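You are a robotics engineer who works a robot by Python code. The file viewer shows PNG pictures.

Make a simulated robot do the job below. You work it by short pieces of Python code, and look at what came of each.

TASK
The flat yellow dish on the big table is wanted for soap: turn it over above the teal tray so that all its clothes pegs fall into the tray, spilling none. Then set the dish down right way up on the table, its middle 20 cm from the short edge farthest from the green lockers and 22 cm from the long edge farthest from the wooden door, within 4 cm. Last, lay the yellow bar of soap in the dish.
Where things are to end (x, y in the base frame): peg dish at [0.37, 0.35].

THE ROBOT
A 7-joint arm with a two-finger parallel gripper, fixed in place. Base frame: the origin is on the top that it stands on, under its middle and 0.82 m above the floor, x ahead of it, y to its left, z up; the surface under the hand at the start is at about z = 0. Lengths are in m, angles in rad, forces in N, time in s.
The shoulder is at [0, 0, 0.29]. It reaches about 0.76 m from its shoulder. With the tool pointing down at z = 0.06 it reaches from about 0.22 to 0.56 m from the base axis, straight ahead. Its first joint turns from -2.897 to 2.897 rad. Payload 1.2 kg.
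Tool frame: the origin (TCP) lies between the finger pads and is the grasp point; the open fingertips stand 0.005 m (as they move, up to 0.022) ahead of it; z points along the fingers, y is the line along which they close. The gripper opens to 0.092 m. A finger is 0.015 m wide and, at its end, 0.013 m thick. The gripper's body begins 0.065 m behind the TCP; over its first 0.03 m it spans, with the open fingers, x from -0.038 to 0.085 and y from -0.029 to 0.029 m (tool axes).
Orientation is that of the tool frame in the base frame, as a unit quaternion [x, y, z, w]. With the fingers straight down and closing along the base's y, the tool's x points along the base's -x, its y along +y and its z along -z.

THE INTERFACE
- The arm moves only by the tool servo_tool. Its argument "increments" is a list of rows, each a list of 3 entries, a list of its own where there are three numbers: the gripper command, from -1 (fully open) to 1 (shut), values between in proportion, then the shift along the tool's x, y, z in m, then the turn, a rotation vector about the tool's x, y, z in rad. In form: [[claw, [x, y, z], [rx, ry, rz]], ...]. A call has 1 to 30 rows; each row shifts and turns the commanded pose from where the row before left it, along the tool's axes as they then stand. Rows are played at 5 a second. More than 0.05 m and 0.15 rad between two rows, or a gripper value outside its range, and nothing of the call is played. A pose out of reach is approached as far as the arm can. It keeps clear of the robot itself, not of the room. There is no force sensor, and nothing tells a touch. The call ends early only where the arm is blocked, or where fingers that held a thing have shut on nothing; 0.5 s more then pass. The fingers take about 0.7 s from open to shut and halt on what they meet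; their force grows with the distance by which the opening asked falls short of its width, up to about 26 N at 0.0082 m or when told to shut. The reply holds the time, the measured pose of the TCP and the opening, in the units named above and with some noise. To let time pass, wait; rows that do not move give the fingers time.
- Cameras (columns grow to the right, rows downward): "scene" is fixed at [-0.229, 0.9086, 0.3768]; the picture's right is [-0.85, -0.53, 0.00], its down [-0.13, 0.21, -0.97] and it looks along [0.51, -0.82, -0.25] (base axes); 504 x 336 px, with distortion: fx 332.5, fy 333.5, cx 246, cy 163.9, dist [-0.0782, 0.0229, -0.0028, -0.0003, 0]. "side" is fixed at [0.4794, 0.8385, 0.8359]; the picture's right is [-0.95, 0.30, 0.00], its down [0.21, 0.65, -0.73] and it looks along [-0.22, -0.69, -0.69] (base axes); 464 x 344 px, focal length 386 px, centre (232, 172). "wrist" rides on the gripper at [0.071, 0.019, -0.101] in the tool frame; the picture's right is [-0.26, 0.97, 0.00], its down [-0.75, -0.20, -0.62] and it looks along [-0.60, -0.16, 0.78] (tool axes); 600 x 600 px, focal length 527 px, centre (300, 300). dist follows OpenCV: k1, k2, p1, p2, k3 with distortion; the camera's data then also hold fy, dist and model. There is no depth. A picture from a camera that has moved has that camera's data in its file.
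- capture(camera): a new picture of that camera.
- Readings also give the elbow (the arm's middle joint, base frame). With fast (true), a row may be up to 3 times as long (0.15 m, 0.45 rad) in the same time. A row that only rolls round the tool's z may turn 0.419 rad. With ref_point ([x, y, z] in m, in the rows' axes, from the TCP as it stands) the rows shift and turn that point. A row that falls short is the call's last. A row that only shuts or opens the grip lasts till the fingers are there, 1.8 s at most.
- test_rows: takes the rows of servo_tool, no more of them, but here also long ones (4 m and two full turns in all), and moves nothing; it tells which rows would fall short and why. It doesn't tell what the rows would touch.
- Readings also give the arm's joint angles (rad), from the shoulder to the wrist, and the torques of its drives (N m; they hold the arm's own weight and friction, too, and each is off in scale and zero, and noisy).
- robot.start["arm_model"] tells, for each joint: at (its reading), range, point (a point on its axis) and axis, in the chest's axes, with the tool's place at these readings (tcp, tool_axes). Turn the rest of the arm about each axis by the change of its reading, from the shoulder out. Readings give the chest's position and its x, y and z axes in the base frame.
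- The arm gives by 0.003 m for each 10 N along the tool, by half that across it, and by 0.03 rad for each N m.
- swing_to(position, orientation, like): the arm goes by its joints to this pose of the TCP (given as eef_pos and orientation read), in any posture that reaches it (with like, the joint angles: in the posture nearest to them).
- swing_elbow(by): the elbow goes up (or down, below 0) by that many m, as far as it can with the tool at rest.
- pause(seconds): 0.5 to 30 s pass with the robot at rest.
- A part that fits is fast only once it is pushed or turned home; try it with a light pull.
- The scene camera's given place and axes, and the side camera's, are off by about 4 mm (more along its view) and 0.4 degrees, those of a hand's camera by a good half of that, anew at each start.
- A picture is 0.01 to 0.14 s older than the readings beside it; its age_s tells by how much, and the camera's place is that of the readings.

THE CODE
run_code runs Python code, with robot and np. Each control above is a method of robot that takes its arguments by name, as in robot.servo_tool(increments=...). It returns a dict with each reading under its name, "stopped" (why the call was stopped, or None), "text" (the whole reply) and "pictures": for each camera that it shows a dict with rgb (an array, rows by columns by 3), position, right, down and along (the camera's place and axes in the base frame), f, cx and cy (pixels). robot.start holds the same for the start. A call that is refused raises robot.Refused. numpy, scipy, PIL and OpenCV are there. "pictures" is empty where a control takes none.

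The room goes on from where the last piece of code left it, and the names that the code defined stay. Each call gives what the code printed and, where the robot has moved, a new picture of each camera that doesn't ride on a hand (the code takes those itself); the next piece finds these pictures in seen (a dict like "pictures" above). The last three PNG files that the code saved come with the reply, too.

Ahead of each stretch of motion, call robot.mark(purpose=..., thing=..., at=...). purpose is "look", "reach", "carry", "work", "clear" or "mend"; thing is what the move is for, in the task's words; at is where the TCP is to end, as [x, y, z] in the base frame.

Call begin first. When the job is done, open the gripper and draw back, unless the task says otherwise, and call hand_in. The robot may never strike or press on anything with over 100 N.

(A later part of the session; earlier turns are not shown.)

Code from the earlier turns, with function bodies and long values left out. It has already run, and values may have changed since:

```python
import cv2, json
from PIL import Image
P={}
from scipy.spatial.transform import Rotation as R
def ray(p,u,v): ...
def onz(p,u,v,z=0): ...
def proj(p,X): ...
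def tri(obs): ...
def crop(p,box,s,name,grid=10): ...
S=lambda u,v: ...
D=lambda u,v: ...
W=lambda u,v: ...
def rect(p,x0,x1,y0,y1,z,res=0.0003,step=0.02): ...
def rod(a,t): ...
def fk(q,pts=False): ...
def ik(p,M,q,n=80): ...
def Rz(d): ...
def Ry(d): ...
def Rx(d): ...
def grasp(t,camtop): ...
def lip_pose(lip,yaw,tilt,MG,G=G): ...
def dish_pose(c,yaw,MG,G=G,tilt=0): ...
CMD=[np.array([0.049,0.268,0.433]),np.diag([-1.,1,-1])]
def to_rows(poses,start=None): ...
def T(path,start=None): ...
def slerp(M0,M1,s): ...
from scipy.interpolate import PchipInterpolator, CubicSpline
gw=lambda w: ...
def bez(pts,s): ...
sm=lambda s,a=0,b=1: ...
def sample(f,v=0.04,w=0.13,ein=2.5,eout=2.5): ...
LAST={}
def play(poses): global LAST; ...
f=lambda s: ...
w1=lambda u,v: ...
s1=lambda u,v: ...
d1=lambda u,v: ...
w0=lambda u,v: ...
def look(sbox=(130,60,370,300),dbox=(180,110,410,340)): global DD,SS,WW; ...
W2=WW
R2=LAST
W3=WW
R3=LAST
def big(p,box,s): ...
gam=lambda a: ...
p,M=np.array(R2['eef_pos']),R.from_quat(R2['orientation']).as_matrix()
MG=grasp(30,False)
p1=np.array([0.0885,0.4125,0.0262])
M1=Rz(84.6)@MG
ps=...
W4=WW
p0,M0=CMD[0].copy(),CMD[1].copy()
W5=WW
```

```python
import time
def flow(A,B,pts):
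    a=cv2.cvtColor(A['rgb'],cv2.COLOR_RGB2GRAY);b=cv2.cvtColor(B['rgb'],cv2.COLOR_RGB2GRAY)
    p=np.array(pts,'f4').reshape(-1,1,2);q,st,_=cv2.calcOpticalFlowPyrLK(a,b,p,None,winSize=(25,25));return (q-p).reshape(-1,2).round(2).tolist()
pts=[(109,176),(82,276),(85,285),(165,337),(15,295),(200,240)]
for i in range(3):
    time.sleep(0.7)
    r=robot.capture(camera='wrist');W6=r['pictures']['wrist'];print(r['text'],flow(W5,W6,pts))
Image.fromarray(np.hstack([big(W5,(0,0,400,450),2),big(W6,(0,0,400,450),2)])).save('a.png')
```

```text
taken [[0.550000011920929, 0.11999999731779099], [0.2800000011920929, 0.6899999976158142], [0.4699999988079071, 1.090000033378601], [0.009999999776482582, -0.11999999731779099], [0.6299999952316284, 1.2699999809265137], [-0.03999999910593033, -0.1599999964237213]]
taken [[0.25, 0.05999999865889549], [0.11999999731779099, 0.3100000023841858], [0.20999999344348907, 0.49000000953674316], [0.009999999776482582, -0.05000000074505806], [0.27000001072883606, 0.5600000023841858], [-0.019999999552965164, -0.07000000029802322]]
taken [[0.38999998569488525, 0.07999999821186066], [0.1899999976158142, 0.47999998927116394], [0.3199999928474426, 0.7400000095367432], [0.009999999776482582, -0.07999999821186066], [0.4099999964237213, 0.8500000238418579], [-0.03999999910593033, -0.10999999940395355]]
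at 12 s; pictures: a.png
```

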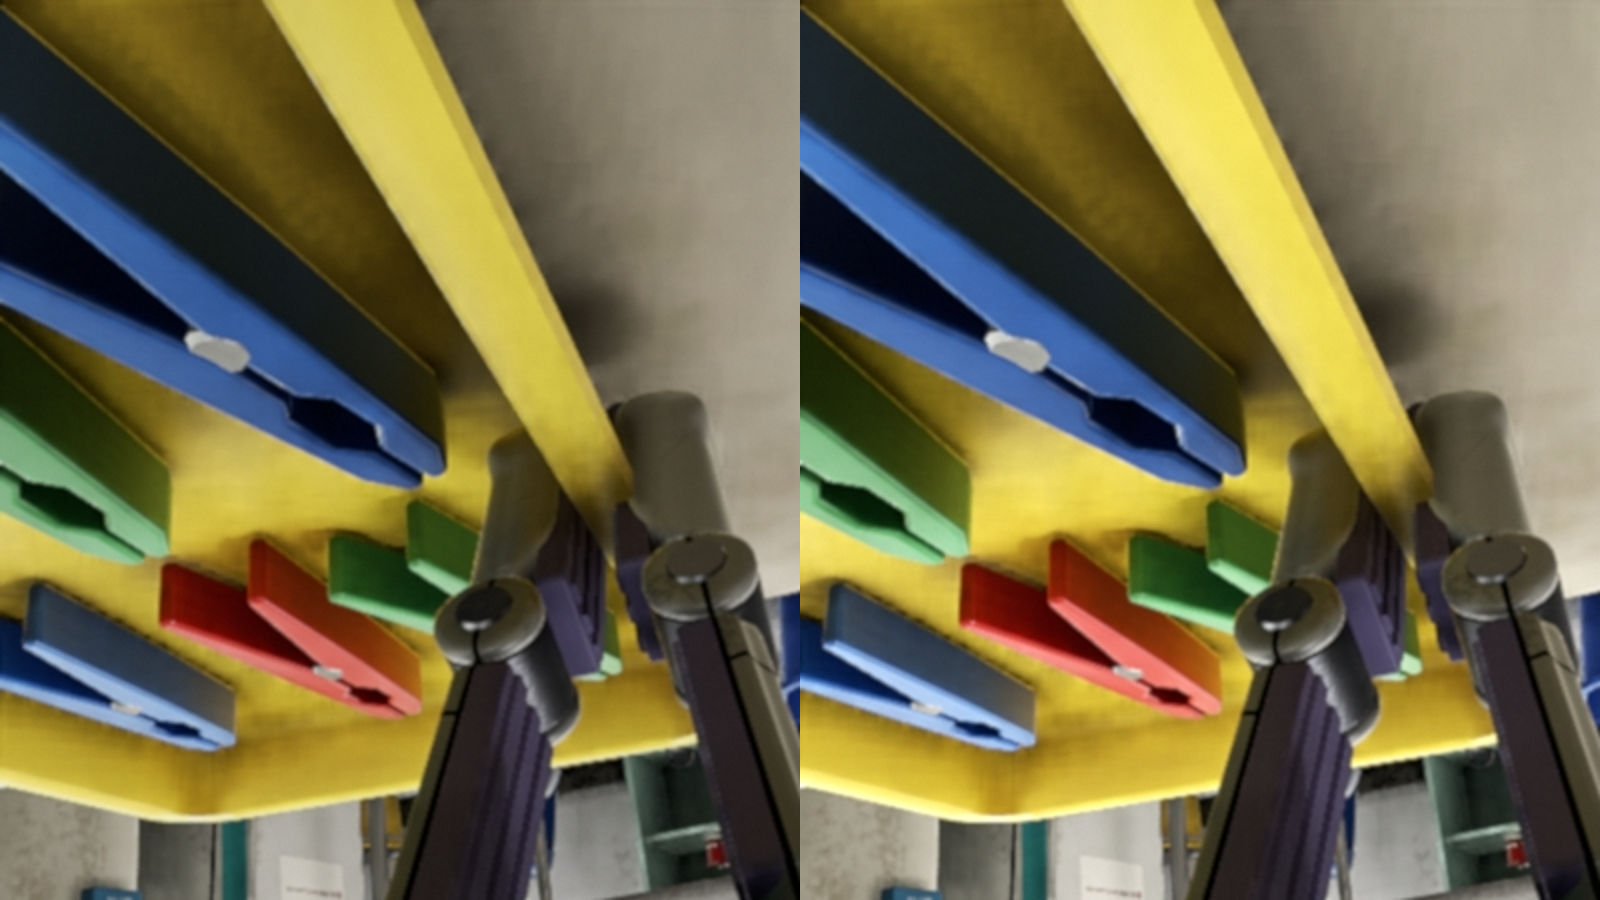

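```python
def hist(ref,n=10):
    out=[]
    for i in range(n):
        w=robot.capture(camera='wrist')['pictures']['wrist'];out.append((w['age_s'],np.array(flow(ref,w,pts)).ravel().round(2)))
    for a,fl in sorted(out,key=lambda x:-x[0]):print(a,fl)
    return w
print(W5['age_s']);hist(W4);
```

```text
0.044
0.044 [-1.69 -2.46  1.   -3.56  1.59 -3.64  1.01 -3.36  2.25 -5.86 -0.3  -1.22]
0.044 [-1.68 -2.46  1.   -3.54  1.6  -3.59  1.01 -3.36  2.28 -5.81 -0.3  -1.23]
0.044 [-1.69 -2.46  1.   -3.55  1.6  -3.62  1.   -3.37  2.25 -5.83 -0.3  -1.21]
0.044 [-1.75 -2.47  0.99 -3.65  1.52 -3.8   1.01 -3.35  2.12 -6.05 -0.29 -1.2 ]
0.044 [-1.8  -2.48  0.99 -3.73  1.45 -3.98  1.03 -3.33  2.03 -6.26 -0.28 -1.17]
0.044 [-1.76 -2.47  1.   -3.69  1.49 -3.9   1.02 -3.34  2.07 -6.16 -0.28 -1.18]
0.044 [-1.86 -2.49  0.99 -3.87  1.36 -4.21  1.04 -3.31  1.82 -6.53 -0.28 -1.15]
0.044 [-1.87 -2.49  0.99 -3.85  1.37 -4.19  1.04 -3.32  1.84 -6.5  -0.27 -1.15]
0.044 [-1.81 -2.48  0.99 -3.75  1.45 -4.    1.03 -3.33  1.99 -6.29 -0.28 -1.17]
0.044 [-1.72 -2.46  1.01 -3.61  1.56 -3.73  1.01 -3.35  2.16 -5.96 -0.29 -1.2 ]
at 12 s; pictures: none, as the robot has not moved
```

```python
w=hist(W4,14)
```

```text
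0.044 [-1.73 -2.47  0.99 -3.61  1.55 -3.73  1.03 -3.35  2.17 -5.96 -0.3  -1.21]
0.044 [-1.87 -2.49  0.97 -3.87  1.35 -4.22  1.04 -3.31  1.8  -6.56 -0.27 -1.14]
0.044 [-1.81 -2.48  0.99 -3.75  1.44 -4.02  1.03 -3.33  1.98 -6.29 -0.28 -1.18]
0.044 [-1.91 -2.5   0.98 -3.93  1.29 -4.34  1.06 -3.29  1.67 -6.68 -0.27 -1.14]
0.044 [-1.71 -2.47  0.99 -3.58  1.57 -3.68  1.02 -3.36  2.2  -5.92 -0.3  -1.21]
0.044 [-1.72 -2.47  0.99 -3.59  1.56 -3.7   1.02 -3.35  2.19 -5.94 -0.29 -1.21]
0.044 [-1.77 -2.48  0.99 -3.68  1.49 -3.88  1.03 -3.34  2.09 -6.14 -0.29 -1.19]
0.044 [-1.67 -2.46  1.   -3.52  1.61 -3.57  1.02 -3.36  2.28 -5.79 -0.3  -1.22]
0.044 [-1.67 -2.46  1.   -3.52  1.62 -3.56  1.   -3.36  2.3  -5.78 -0.3  -1.23]
0.044 [-1.79 -2.48  0.99 -3.7   1.49 -3.91  1.02 -3.34  2.07 -6.17 -0.29 -1.19]
0.044 [-1.67 -2.46  1.01 -3.48  1.63 -3.5   1.02 -3.37  2.31 -5.73 -0.31 -1.23]
0.044 [-1.79 -2.48  0.99 -3.71  1.48 -3.93  1.03 -3.33  2.06 -6.2  -0.29 -1.18]
0.044 [-1.75 -2.47  1.   -3.65  1.52 -3.82  1.02 -3.34  2.11 -6.08 -0.29 -1.19]
0.044 [-1.68 -2.46  1.01 -3.49  1.63 -3.51  1.   -3.37  2.32 -5.72 -0.3  -1.23]
at 12 s; pictures: none, as the robot has not moved
```

```python
p0,M0=CMD[0].copy(),CMD[1].copy()
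ps=sample(lambda s:(p0+np.array([0.002,0.0,0.028])*s,M0,1.0),v=0.008,ein=2.5,eout=2.5)
print(len(ps));play(ps);print(LAST['joint torques'])
w=hist(W4,4)
look()
```

```text
7
t 13.8 pos [0.0908, 0.4113, 0.0667] err [ 0.0003 -0.0012  0.0005] rot err [0.001  0.0063 0.0051] w 0.003 q [-1.229, 0.738, 0.091, 2.108, -0.044, -0.216, -0.195] elbow [0.0704, 0.2059, 0.4842]
[0.43, -10.2, 0.14, -2.13, -0.12, -0.55, -0.14]
0.018 [-3.21 -1.6   0.88 -4.8   1.03 -5.39  0.14 -3.05  1.74 -6.9  -1.72 -1.  ]
0.018 [-3.2  -1.6   0.88 -4.81  1.02 -5.4   0.14 -3.05  1.71 -6.91 -1.72 -1.  ]
0.018 [-3.1  -1.59  0.9  -4.66  1.16 -5.11  0.12 -3.08  2.04 -6.58 -1.73 -1.03]
0.018 [-3.18 -1.6   0.9  -4.75  1.08 -5.29  0.13 -3.06  1.87 -6.78 -1.72 -1.02]
at 14 s; pictures: scene, side, a.png, b.png, c.png
```

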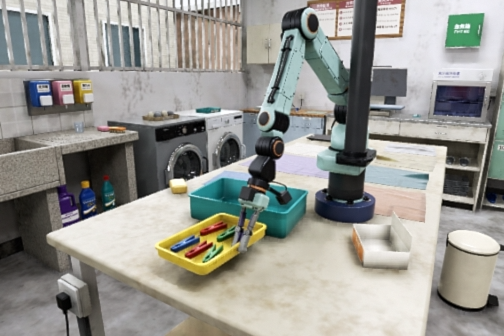

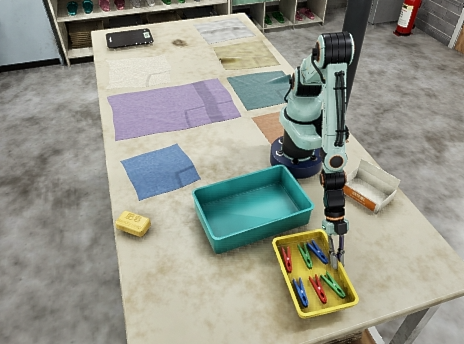

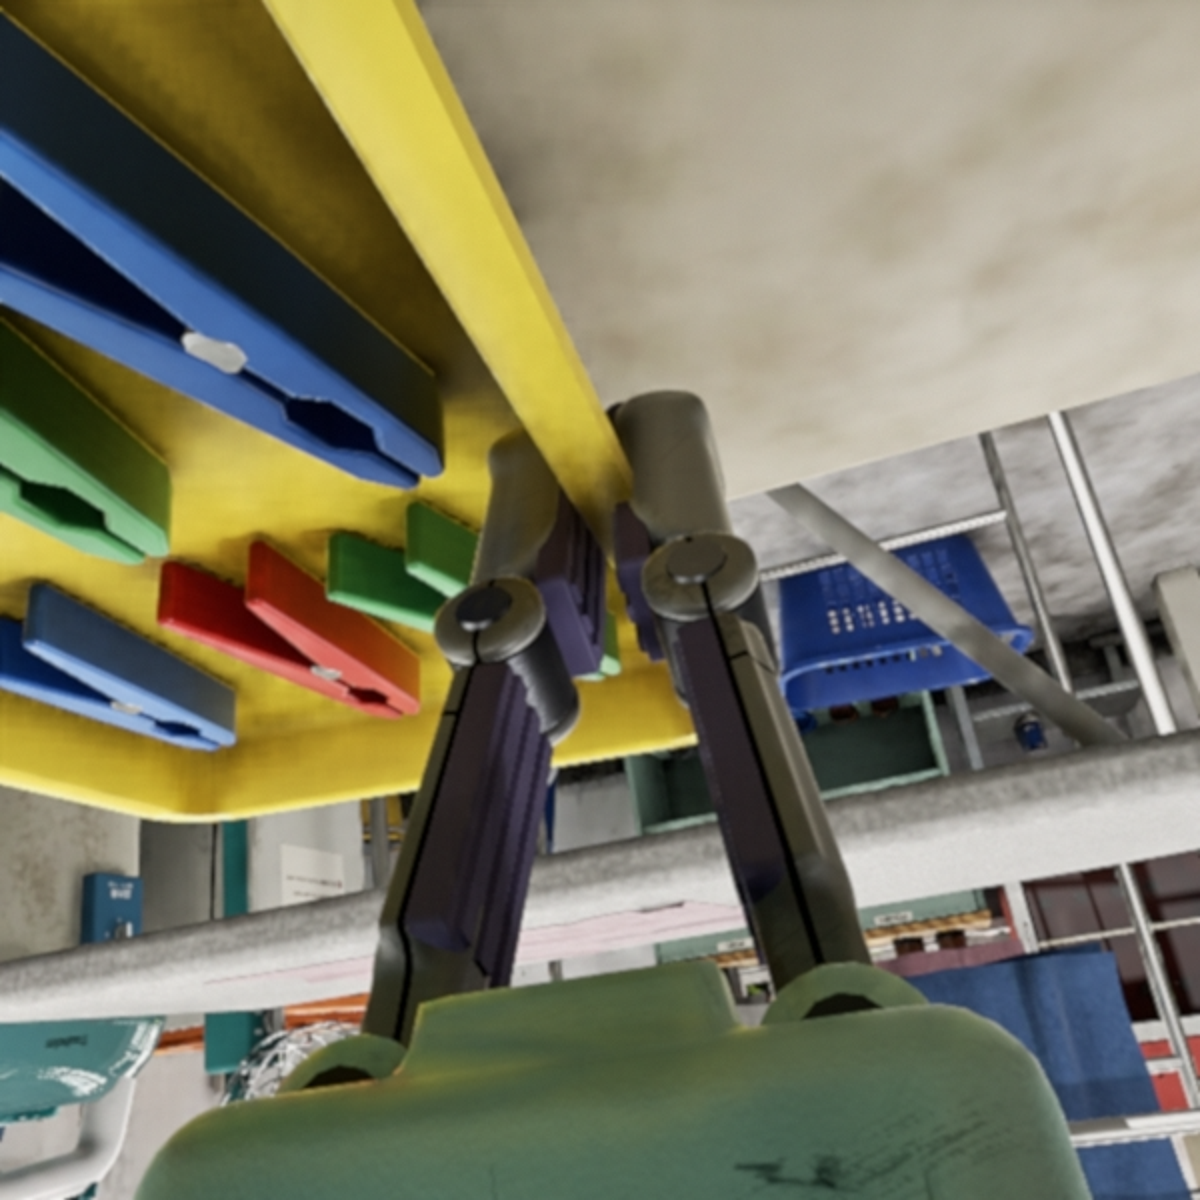

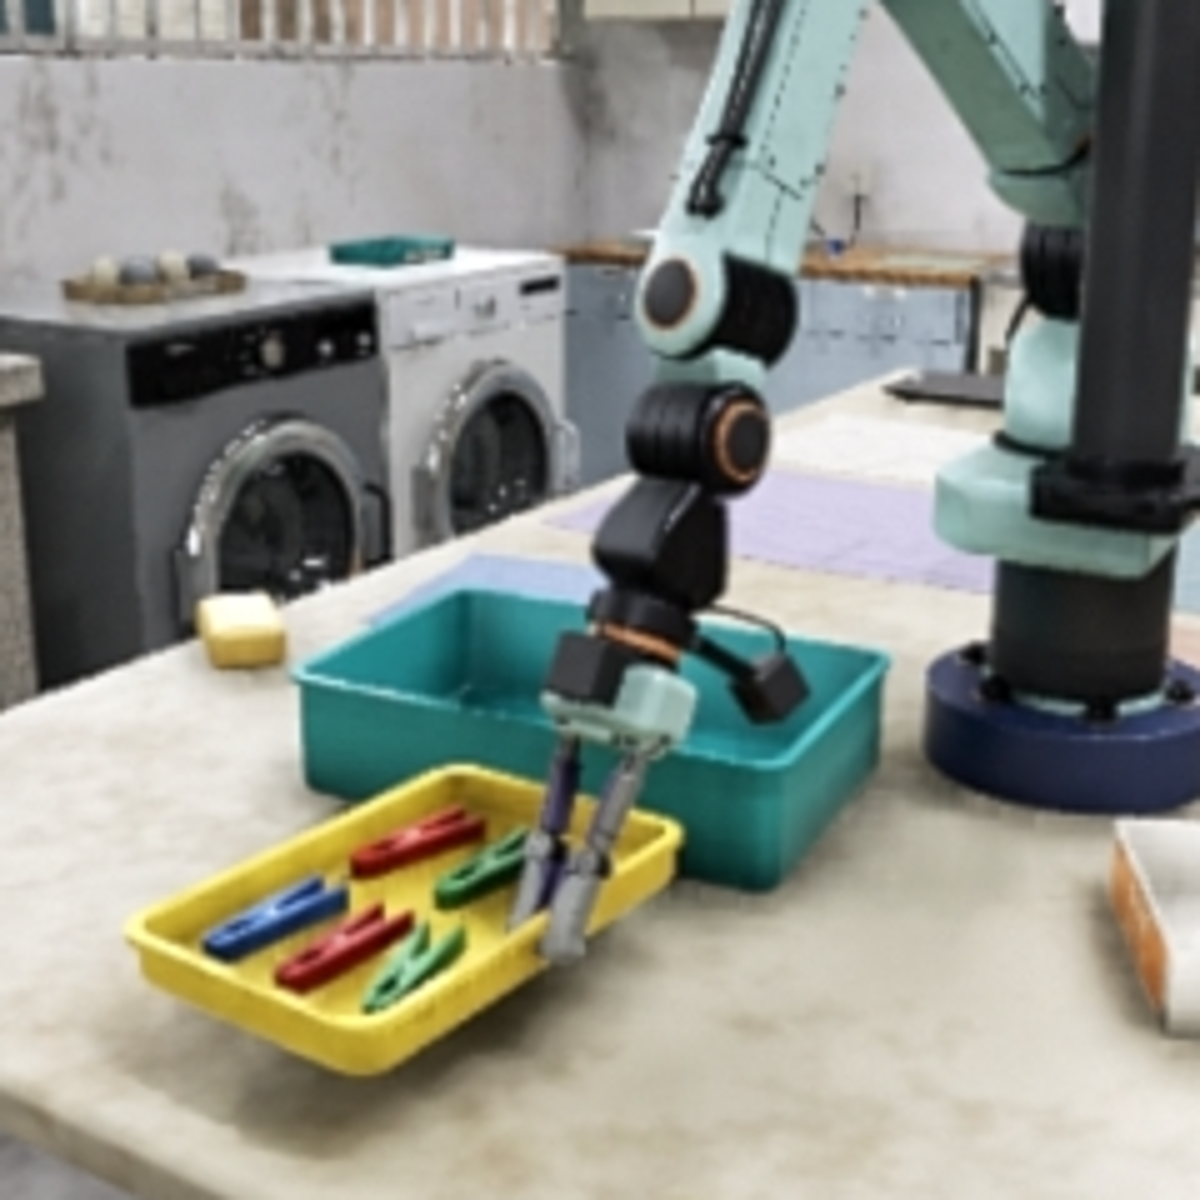

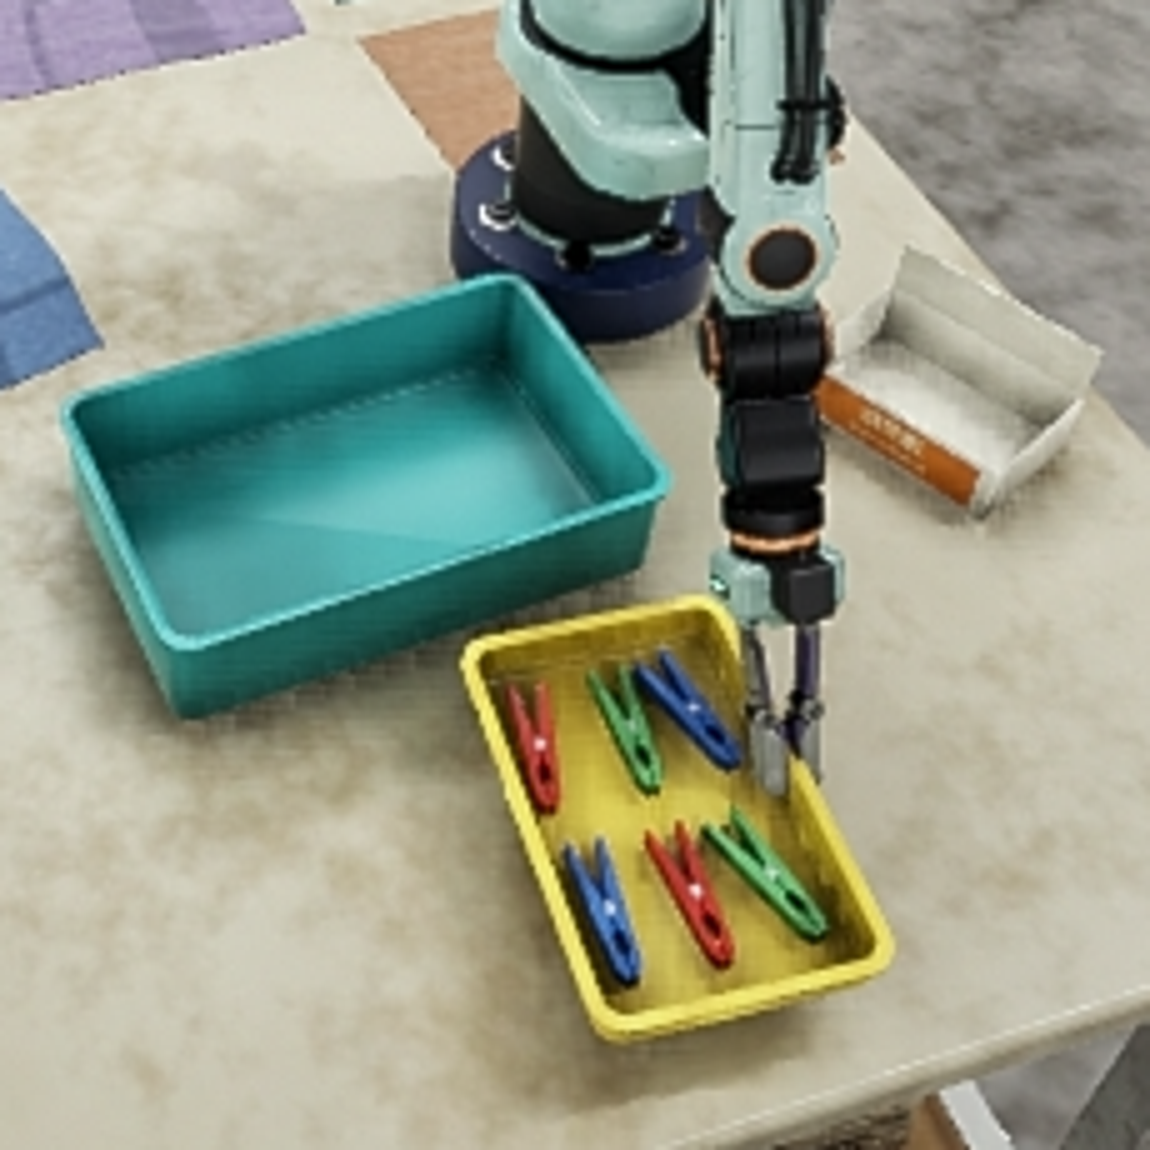

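```python
G=np.array([-0.0084,0.0627,0.0265]);LIP=np.array([0.1045,0,0.025]);MG=Rx(-1.8)@grasp(30,False)
TC=np.array([0.213,0.178,0]);TY=4.4
def dish_of(p,M):
    Md=M@MG.T;return p-Md@G,Md
gx,gy=np.meshgrid(np.linspace(-1,1,43),np.linspace(-1,1,29));gx=gx.ravel();gy=gy.ravel();ed=(abs(gx)==1)|(abs(gy)==1)
DP=np.vstack([np.c_[gx*.1,gy*.0645,0*gx],np.c_[gx*.1045,gy*.069,0*gx+.025][ed],np.c_[gx*.1,gy*.0645,0*gx+.012][ed]])
def boxd(X,c,h): d=np.abs(X-c)-h;return np.linalg.norm(np.maximum(d,0),axis=1)+np.minimum(d.max(1),0)
def tray_d(X):
    Y=(X-TC)@Rz(TY)
    return min(boxd(Y,np.array(c),np.array(h)).min() for c,h in [((0,.089,.0375),(.145,.004,.0375)),((0,-.089,.0375),(.145,.004,.0375)),((.14,0,.0375),(.004,.093,.0375)),((-.14,0,.0375),(.004,.093,.0375))])
def clear(p,M):
    c,Md=dish_of(p,M);X=c+DP@Md.T;return round(tray_d(X),3),round(X[:,2].min(),3)
# tilt, lip along tray, lip across, lip z, yaw
K=np.array([(15,.055,0,.105,4.4),(40,.008,0,.072,4.4),(60,-.024,-.001,.058,4.4),(80,-.044,-.002,.050,4.4),(100,-.056,-.002,.052,4.4),(112,-.063,-.002,.062,4.4),(124,-.069,0,.088,3),(137,-.074,.006,.13,-3),(150,-.077,.014,.175,-10)])
KI=PchipInterpolator(K[:,0],K[:,1:])
def pour(t):
    u,v,z,yw=KI(t);return lip_pose(TC+Rz(TY)@[u,v,z],yw,t,MG,G)
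c0,Md0=dish_of(*CMD);c1_,Md1=dish_of(*pour(15));print(c0,c1_)
e0=R.from_matrix(Md0).as_euler('ZYX',degrees=True);print(e0)
def fc(s):
    c=bez([c0,c0+[0.005,0,0.075],[.175,.40,.112],[.185,.25,.112],c1_],s)
    Md=Rz(e0[0]+(4.4-e0[0])*sm(s,0.12,1.0))@Ry(15*sm(s,0.6,1.2)/sm(1,0.6,1.2))@Rx(e0[2]*(1-sm(s,0,0.4)))
    return c+Md@G,Md@MG,1.0
ps=sample(fc,v=lambda s:0.009+0.013*sm(s,0.15,0.5),w=0.088,ein=2.5,eout=3)
print(len(ps),T(ps))
for p,M,g in ps: print(p,clear(p,M))
for t in range(15,151,15): print(t,pour(t)[0],clear(*pour(t)))
print(T(ps[1::2]+[pour(t) for t in range(15,151,15)]))
```

```text
[0.1529 0.415  0.0377] [0.1607 0.174  0.1079]
[84.6  0.   1.8]
25 every row is in reach
[0.0906 0.4125 0.068 ] (np.float64(0.033), np.float64(0.037))
[0.091  0.4124 0.0733] (np.float64(0.033), np.float64(0.043))
[0.0918 0.4121 0.0817] (np.float64(0.033), np.float64(0.051))
[0.0928 0.4113 0.0904] (np.float64(0.033), np.float64(0.061))
[0.0942 0.4098 0.0991] (np.float64(0.035), np.float64(0.07))
[0.0959 0.408  0.1077] (np.float64(0.031), np.float64(0.079))
[0.0986 0.4056 0.1168] (np.float64(0.026), np.float64(0.089))
[0.1014 0.4028 0.1228] (np.float64(0.023), np.float64(0.096))
[0.1044 0.3997 0.1267] (np.float64(0.025), np.float64(0.1))
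[0.1075 0.396  0.1295] (np.float64(0.028), np.float64(0.103))
[0.1109 0.3916 0.1317] (np.float64(0.03), np.float64(0.105))
[0.1146 0.3865 0.1333] (np.float64(0.032), np.float64(0.107))
[0.1185 0.3806 0.1345] (np.float64(0.033), np.float64(0.108))
[0.1226 0.3737 0.1355] (np.float64(0.034), np.float64(0.109))
[0.1269 0.3658 0.1361] (np.float64(0.035), np.float64(0.11))
[0.1315 0.3568 0.1366] (np.float64(0.035), np.float64(0.11))
[0.1362 0.3467 0.137 ] (np.float64(0.034), np.float64(0.109))
[0.141  0.3352 0.1372] (np.float64(0.032), np.float64(0.107))
[0.1459 0.3221 0.1374] (np.float64(0.03), np.float64(0.105))
[0.1504 0.3071 0.1374] (np.float64(0.026), np.float64(0.101))
[0.1544 0.2895 0.1372] (np.float64(0.022), np.float64(0.097))
[0.1571 0.2687 0.1368] (np.float64(0.016), np.float64(0.091))
[0.1569 0.2507 0.1363] (np.float64(0.013), np.float64(0.086))
[0.1555 0.2399 0.1358] (np.float64(0.019), np.float64(0.083))
[0.1547 0.2364 0.1357] (np.float64(0.022), np.float64(0.082))
15 [0.1547 0.2364 0.1357] (np.float64(0.022), np.float64(0.082))
30 [0.1372 0.2351 0.1406] (np.float64(0.018), np.float64(0.063))
45 [0.129  0.2343 0.1486] (np.float64(0.016), np.float64(0.053))
60 [0.1293 0.2334 0.1565] (np.float64(0.015), np.float64(0.049))
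75 [0.1408 0.2334 0.1602] (np.float64(0.014), np.float64(0.049))
90 [0.1596 0.2348 0.1634] (np.float64(0.014), np.float64(0.051))
105 [0.1801 0.2363 0.1633] (np.float64(0.014), np.float64(0.055))
120 [0.1997 0.2382 0.1748] (np.float64(0.015), np.float64(0.078))
135 [0.2224 0.2372 0.202 ] (np.float64(0.05), np.float64(0.123))
150 [0.2431 0.2307 0.2302] (np.float64(0.1), np.float64(0.175))
every row is in reach
at 14 s; pictures: scene, side
```

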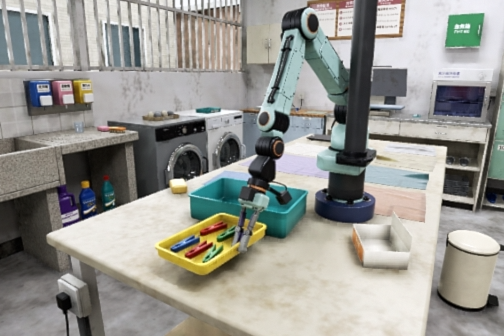

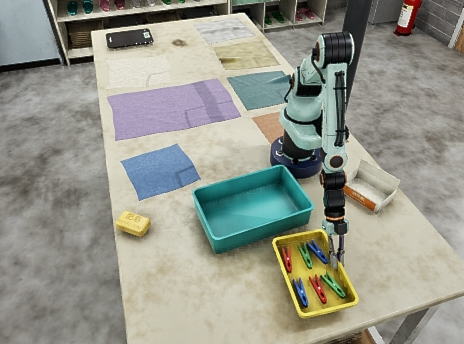

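```python
for uv in [(170,150),(150,205),(110,245),(0,275),(125,15)]:
    print(uv,[onz(*W(*uv),z) for z in (0.13,0.17)])
print(tri([S(951,475),D(842,350)]),tri([S(1000,490),D(900,440)]))
K[0,1]=.085;K[0,3]=.108;K[1,1]=.022;K[2,1]=-.018;K[3,1]=-.042;KI=PchipInterpolator(K[:,0],K[:,1:])
c1_,Md1=dish_of(*pour(15))
def fc(s):
    c=bez([c0,c0+[0.005,0,0.075],[.18,.37,.115],[.195,.22,.114],c1_],s)
    Md=Rz(e0[0]+(4.4-e0[0])*sm(s,0.12,1.1)/sm(1,0.12,1.1))@Ry(15*sm(s,0.6,1.2)/sm(1,0.6,1.2))@Rx(e0[2]*(1-sm(s,0,0.4)))
    return c+Md@G,Md@MG,1.0
ps=sample(fc,v=lambda s:0.009+0.011*sm(s,0.15,0.5),w=0.088,ein=2.5,eout=3)
def rear(p,M):
    c,Md=dish_of(p,M);return c+Md@[-.1045,-.069,.012]
for p,M,g in ps: print(p,np.array(clear(p,M)),rear(p,M))
for t in range(15,80,10): print(t,np.array(clear(*pour(t))),rear(*pour(t)))
print(len(ps),T(ps),T(ps[1::2]+[pour(t) for t in range(15,151,15)]))
```

```text
(170, 150) [array([0.0437, 0.1053, 0.13  ]), array([0.0371, 0.1233, 0.17  ])]
(150, 205) [array([0.0596, 0.0879, 0.13  ]), array([0.0513, 0.1076, 0.17  ])]
(110, 245) [array([0.0692, 0.065 , 0.13  ]), array([0.06  , 0.0869, 0.17  ])]
(0, 275) [array([0.0684, 0.0166, 0.13  ]), array([0.0593, 0.0434, 0.17  ])]
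(125, 15) [array([0.0003, 0.1128, 0.13  ]), array([-0.002 ,  0.1301,  0.17  ])]
(array([0.0766, 0.0132, 0.1712]), [0.0229, 0.0229]) (array([0.0298, 0.0856, 0.1493]), [0.0148, 0.0148])
[0.0906 0.4125 0.068 ] [0.033 0.037] [0.2122 0.3045 0.0493]
[0.091  0.4123 0.0732] [0.033 0.043] [0.2126 0.3043 0.0546]
[0.0919 0.4116 0.0815] [0.032 0.051] [0.2135 0.3036 0.0631]
[0.093  0.41   0.0901] [0.032 0.06 ] [0.2147 0.302  0.0721]
[0.0945 0.4074 0.0984] [0.033 0.069] [0.2161 0.2992 0.0808]
[0.0963 0.4039 0.1063] [0.028 0.077] [0.2166 0.2941 0.0894]
[0.0988 0.3992 0.1142] [0.022 0.086] [0.2151 0.2851 0.0981]
[0.1026 0.3923 0.122 ] [0.02  0.095] [0.2101 0.2699 0.1068]
[0.1065 0.3851 0.1273] [0.026 0.101] [0.2032 0.2538 0.1126]
[0.1106 0.3779 0.1309] [0.029 0.104] [0.1957 0.2388 0.1164]
[0.1149 0.3705 0.1335] [0.032 0.107] [0.1876 0.2246 0.119 ]
[0.1194 0.3627 0.1354] [0.034 0.109] [0.1793 0.2111 0.1209]
[0.1241 0.3546 0.1368] [0.035 0.11 ] [0.1707 0.1983 0.1223]
[0.1291 0.3459 0.1378] [0.036 0.111] [0.1621 0.1862 0.1233]
[0.1343 0.3367 0.1385] [0.037 0.112] [0.1535 0.1747 0.1241]
[0.1399 0.327  0.1391] [0.037 0.112] [0.145  0.1639 0.1253]
[0.1458 0.3168 0.1395] [0.036 0.111] [0.1368 0.1538 0.1271]
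[0.1519 0.3061 0.1397] [0.034 0.109] [0.1292 0.1444 0.1294]
[0.1581 0.2949 0.1399] [0.031 0.106] [0.122  0.1355 0.1321]
[0.1644 0.2832 0.1399] [0.027 0.102] [0.1156 0.1271 0.1353]
[0.1707 0.271  0.1398] [0.023 0.098] [0.1098 0.1191 0.1389]
[0.1767 0.2583 0.1395] [0.019 0.094] [0.1047 0.1114 0.1428]
[0.1814 0.2474 0.1391] [0.016 0.089] [0.101  0.105  0.1464]
[0.1839 0.2409 0.1388] [0.021 0.086] [0.099  0.1012 0.1487]
[0.1846 0.2387 0.1387] [0.023 0.085] [0.0984 0.1    0.1495]
15 [0.023 0.085] [0.0984 0.1    0.1495]
25 [0.02 0.07] [0.0818 0.0987 0.1674]
35 [0.016 0.059] [0.0735 0.0981 0.1865]
45 [0.016 0.053] [0.0727 0.0979 0.2063]
55 [0.015 0.05 ] [0.0786 0.0978 0.2245]
65 [0.015 0.049] [0.0935 0.0983 0.2392]
75 [0.014 0.049] [0.1149 0.0994 0.2493]
25 every row is in reach every row is in reach
at 14 s; pictures: scene, side
```

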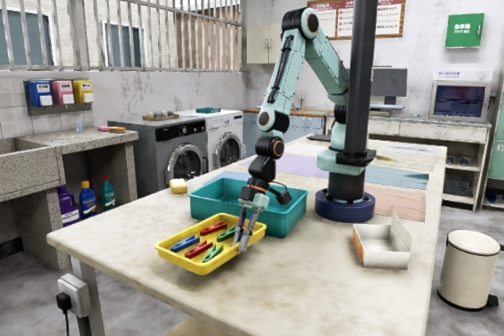

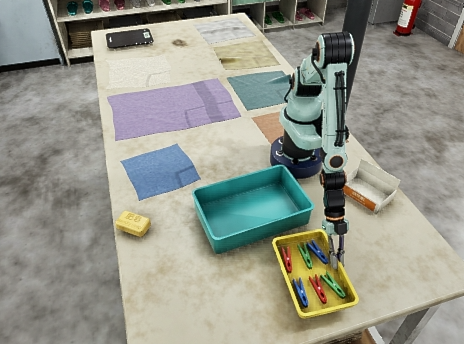

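```python
robot.mark(purpose='carry',thing='flat yellow dish with its clothes pegs',at=ps[-1][0].tolist())
play(ps)
look((150,60,390,300),(170,90,400,320));print(np.array(flow(W4,WW,pts)).ravel())
def overlay(p,box,s,name):
    im=big(p,box,s).copy();c,Md=dish_of(*CMD)
    for X in (c+np.array([[1,1,0],[1,-1,0],[-1,-1,0],[-1,1,0]])*[.1045,.069,0]@Md.T+Md@[0,0,.025],TC+[0,0,.075]+np.array([[1,1,0],[1,-1,0],[-1,-1,0],[-1,1,0]])*[.144,.093,0]@Rz(TY).T):
        cv2.polylines(im,[((proj(p,X)-box[:2])*s).astype('i4')],True,(255,0,255),1)
    Image.fromarray(im).save(name)
overlay(SS,(150,60,390,300),5,'b.png');overlay(DD,(170,90,400,320),5,'c.png')
```

```text
t 19.2 pos [0.1867, 0.2377, 0.1386] err [ 0.0021 -0.001  -0.0001] rot err [-0.0031  0.0017 -0.0005] w 0.003 q [-1.096, 0.344, 0.012, 2.325, 0.258, 0.351, 0.915] elbow [0.0579, 0.1109, 0.5501]
[ 3.42  8.27  6.28 -0.96  8.2  -2.46  5.58 -2.13 17.22 -2.46  2.1   4.8 ]
at 19 s; pictures: scene, side, a.png, b.png, c.png
```

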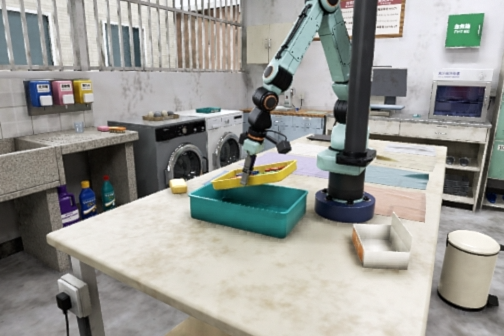

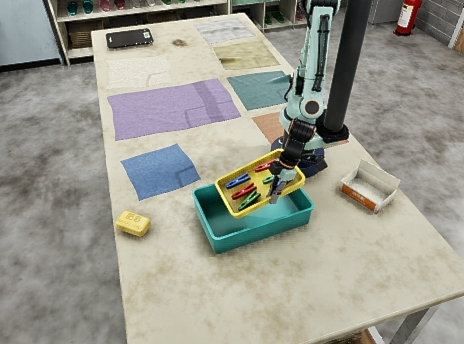

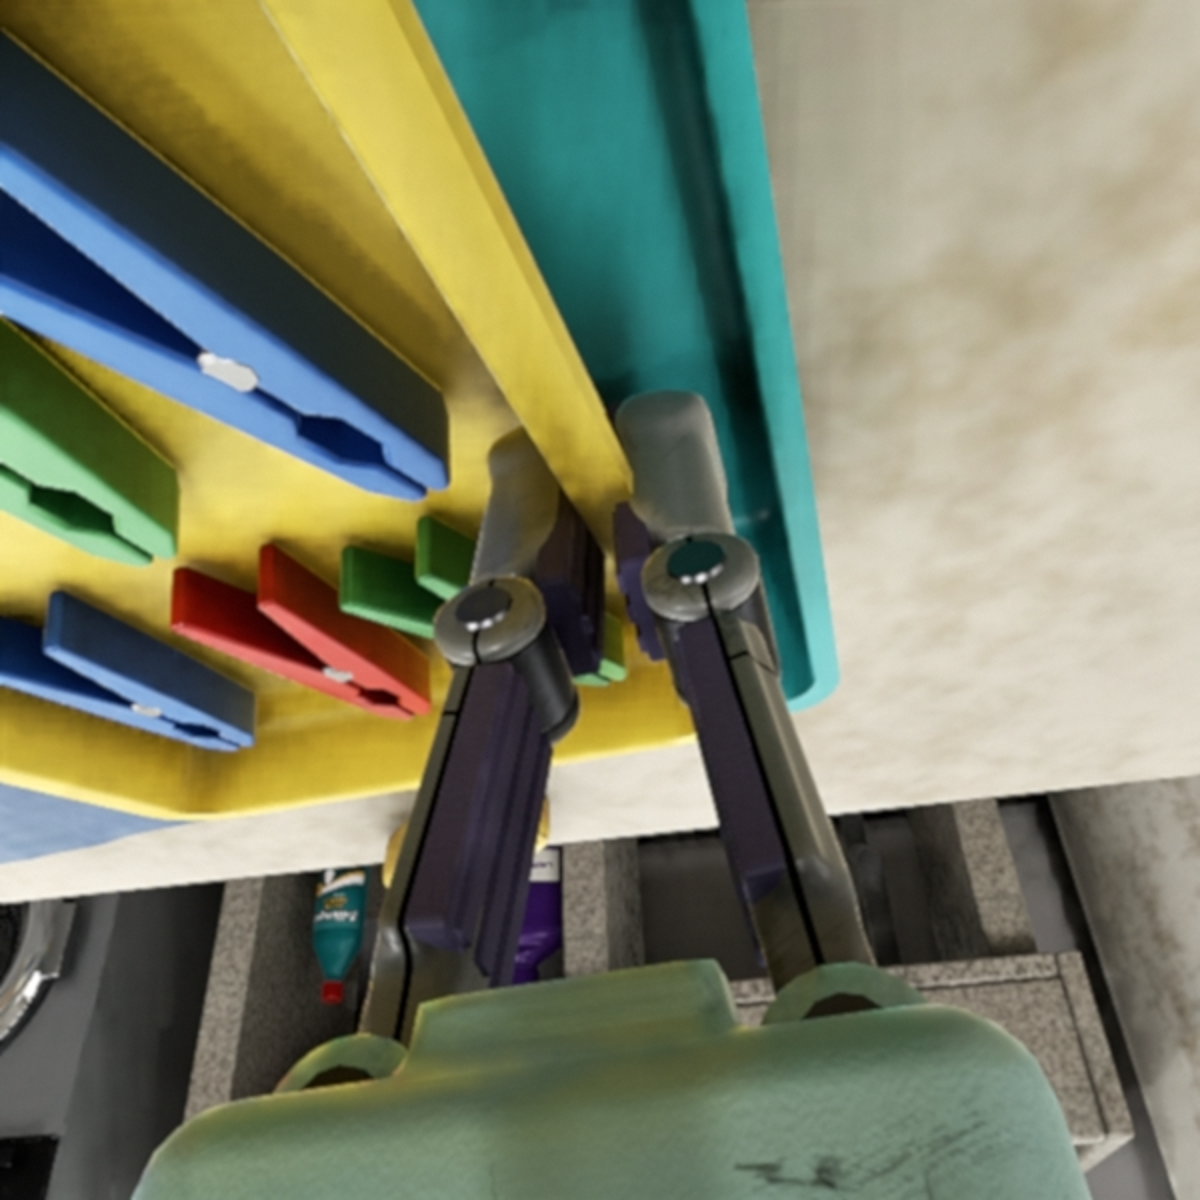

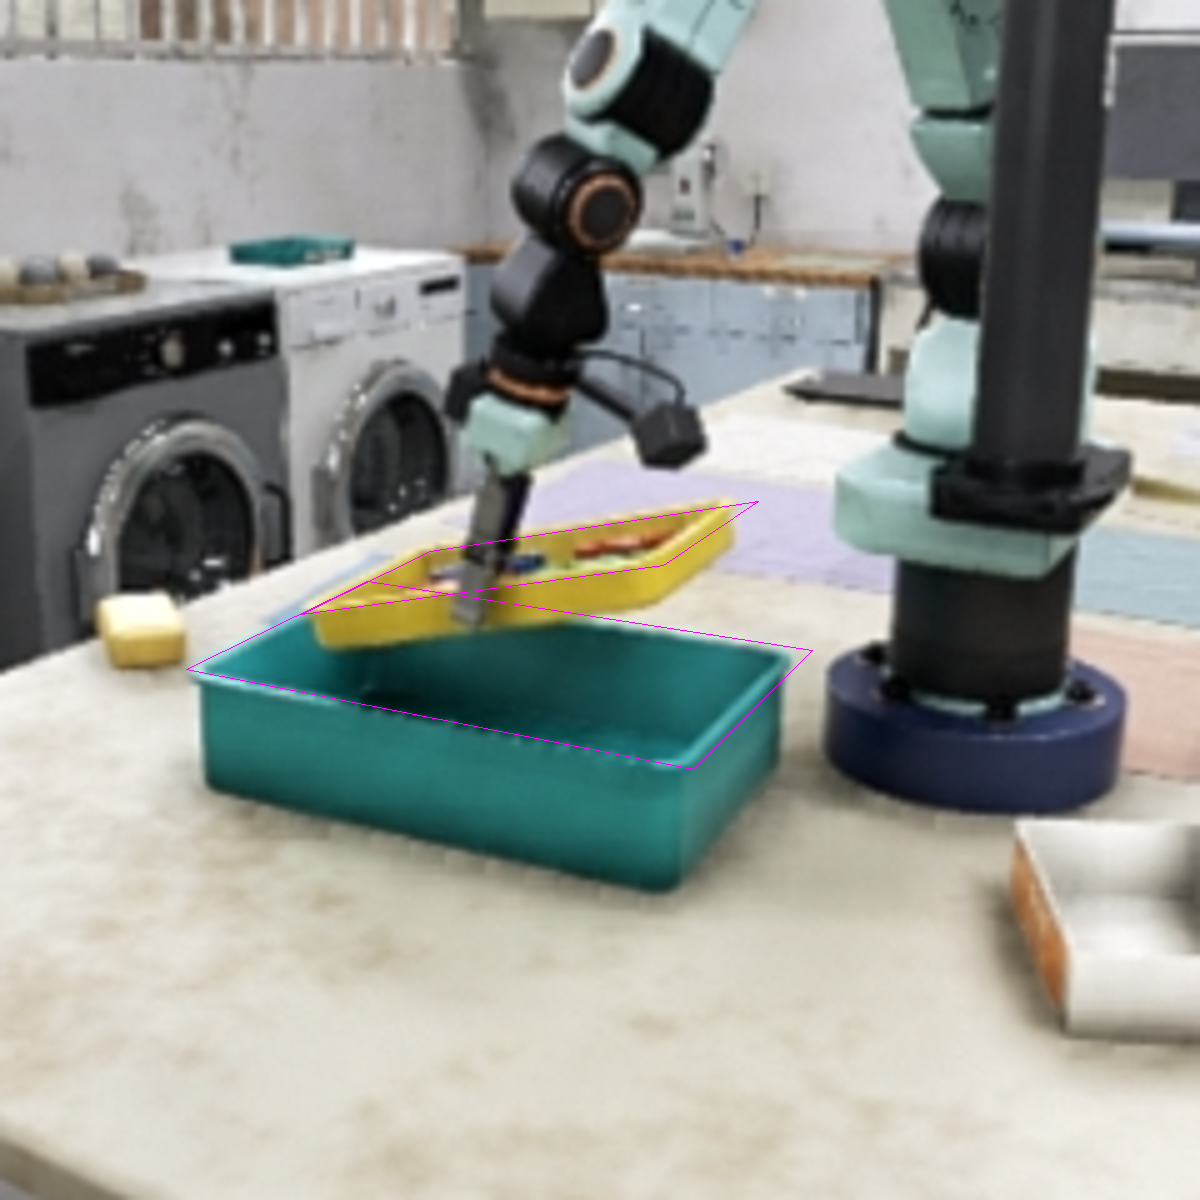

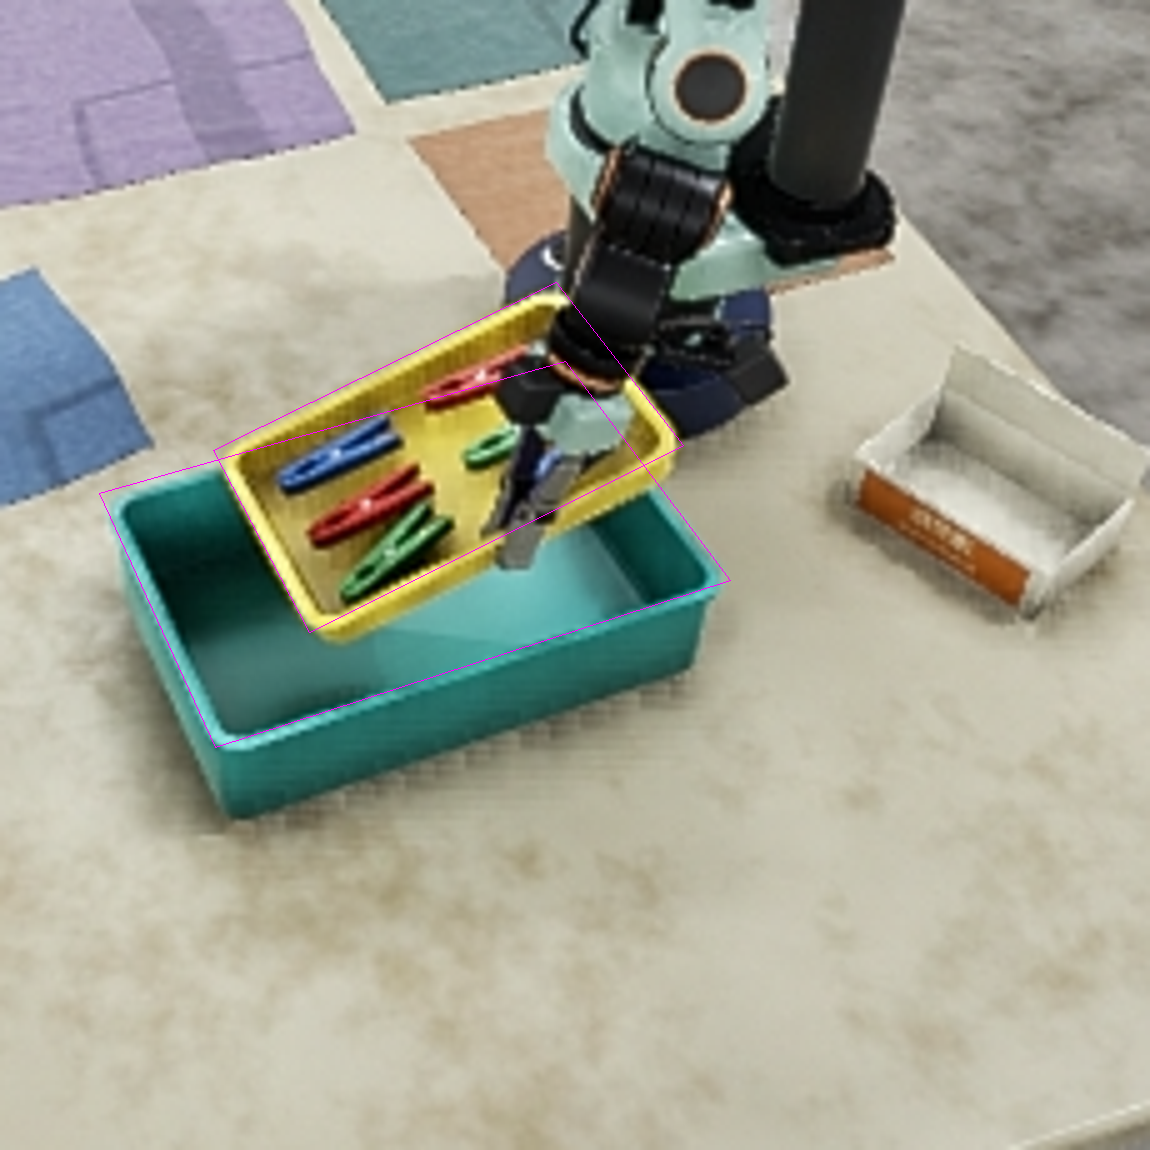

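```python
K[1,1]=.03;K[2,1]=-.012;K[3,1]=-.042;KI=PchipInterpolator(K[:,0],K[:,1:])
ps=sample(lambda s:(*pour(15+50*s),1.0),v=0.015,w=0.085,ein=2,eout=2)
print(len(ps),T(ps+[pour(t) for t in range(70,151,10)]),min(clear(p,M)[0] for p,M,g in ps))
robot.mark(purpose='work',thing='flat yellow dish, turned over above the teal tray',at=pour(150)[0].tolist())
play(ps)
look();overlay(SS,(150,60,390,300),5,'b.png');overlay(DD,(150,70,380,300),5,'c.png')
```

```text
13 every row is in reach 0.015
t 22.4 pos [0.141, 0.2342, 0.1584] err [-0.0004  0.0001  0.0001] rot err [-0.0012  0.0021  0.0021] w 0.003 q [-0.613, 0.572, 0.101, 1.977, -0.562, 1.049, 1.04] elbow [0.1465, 0.1071, 0.5171]
at 22 s; pictures: scene, side, a.png, b.png, c.png
```

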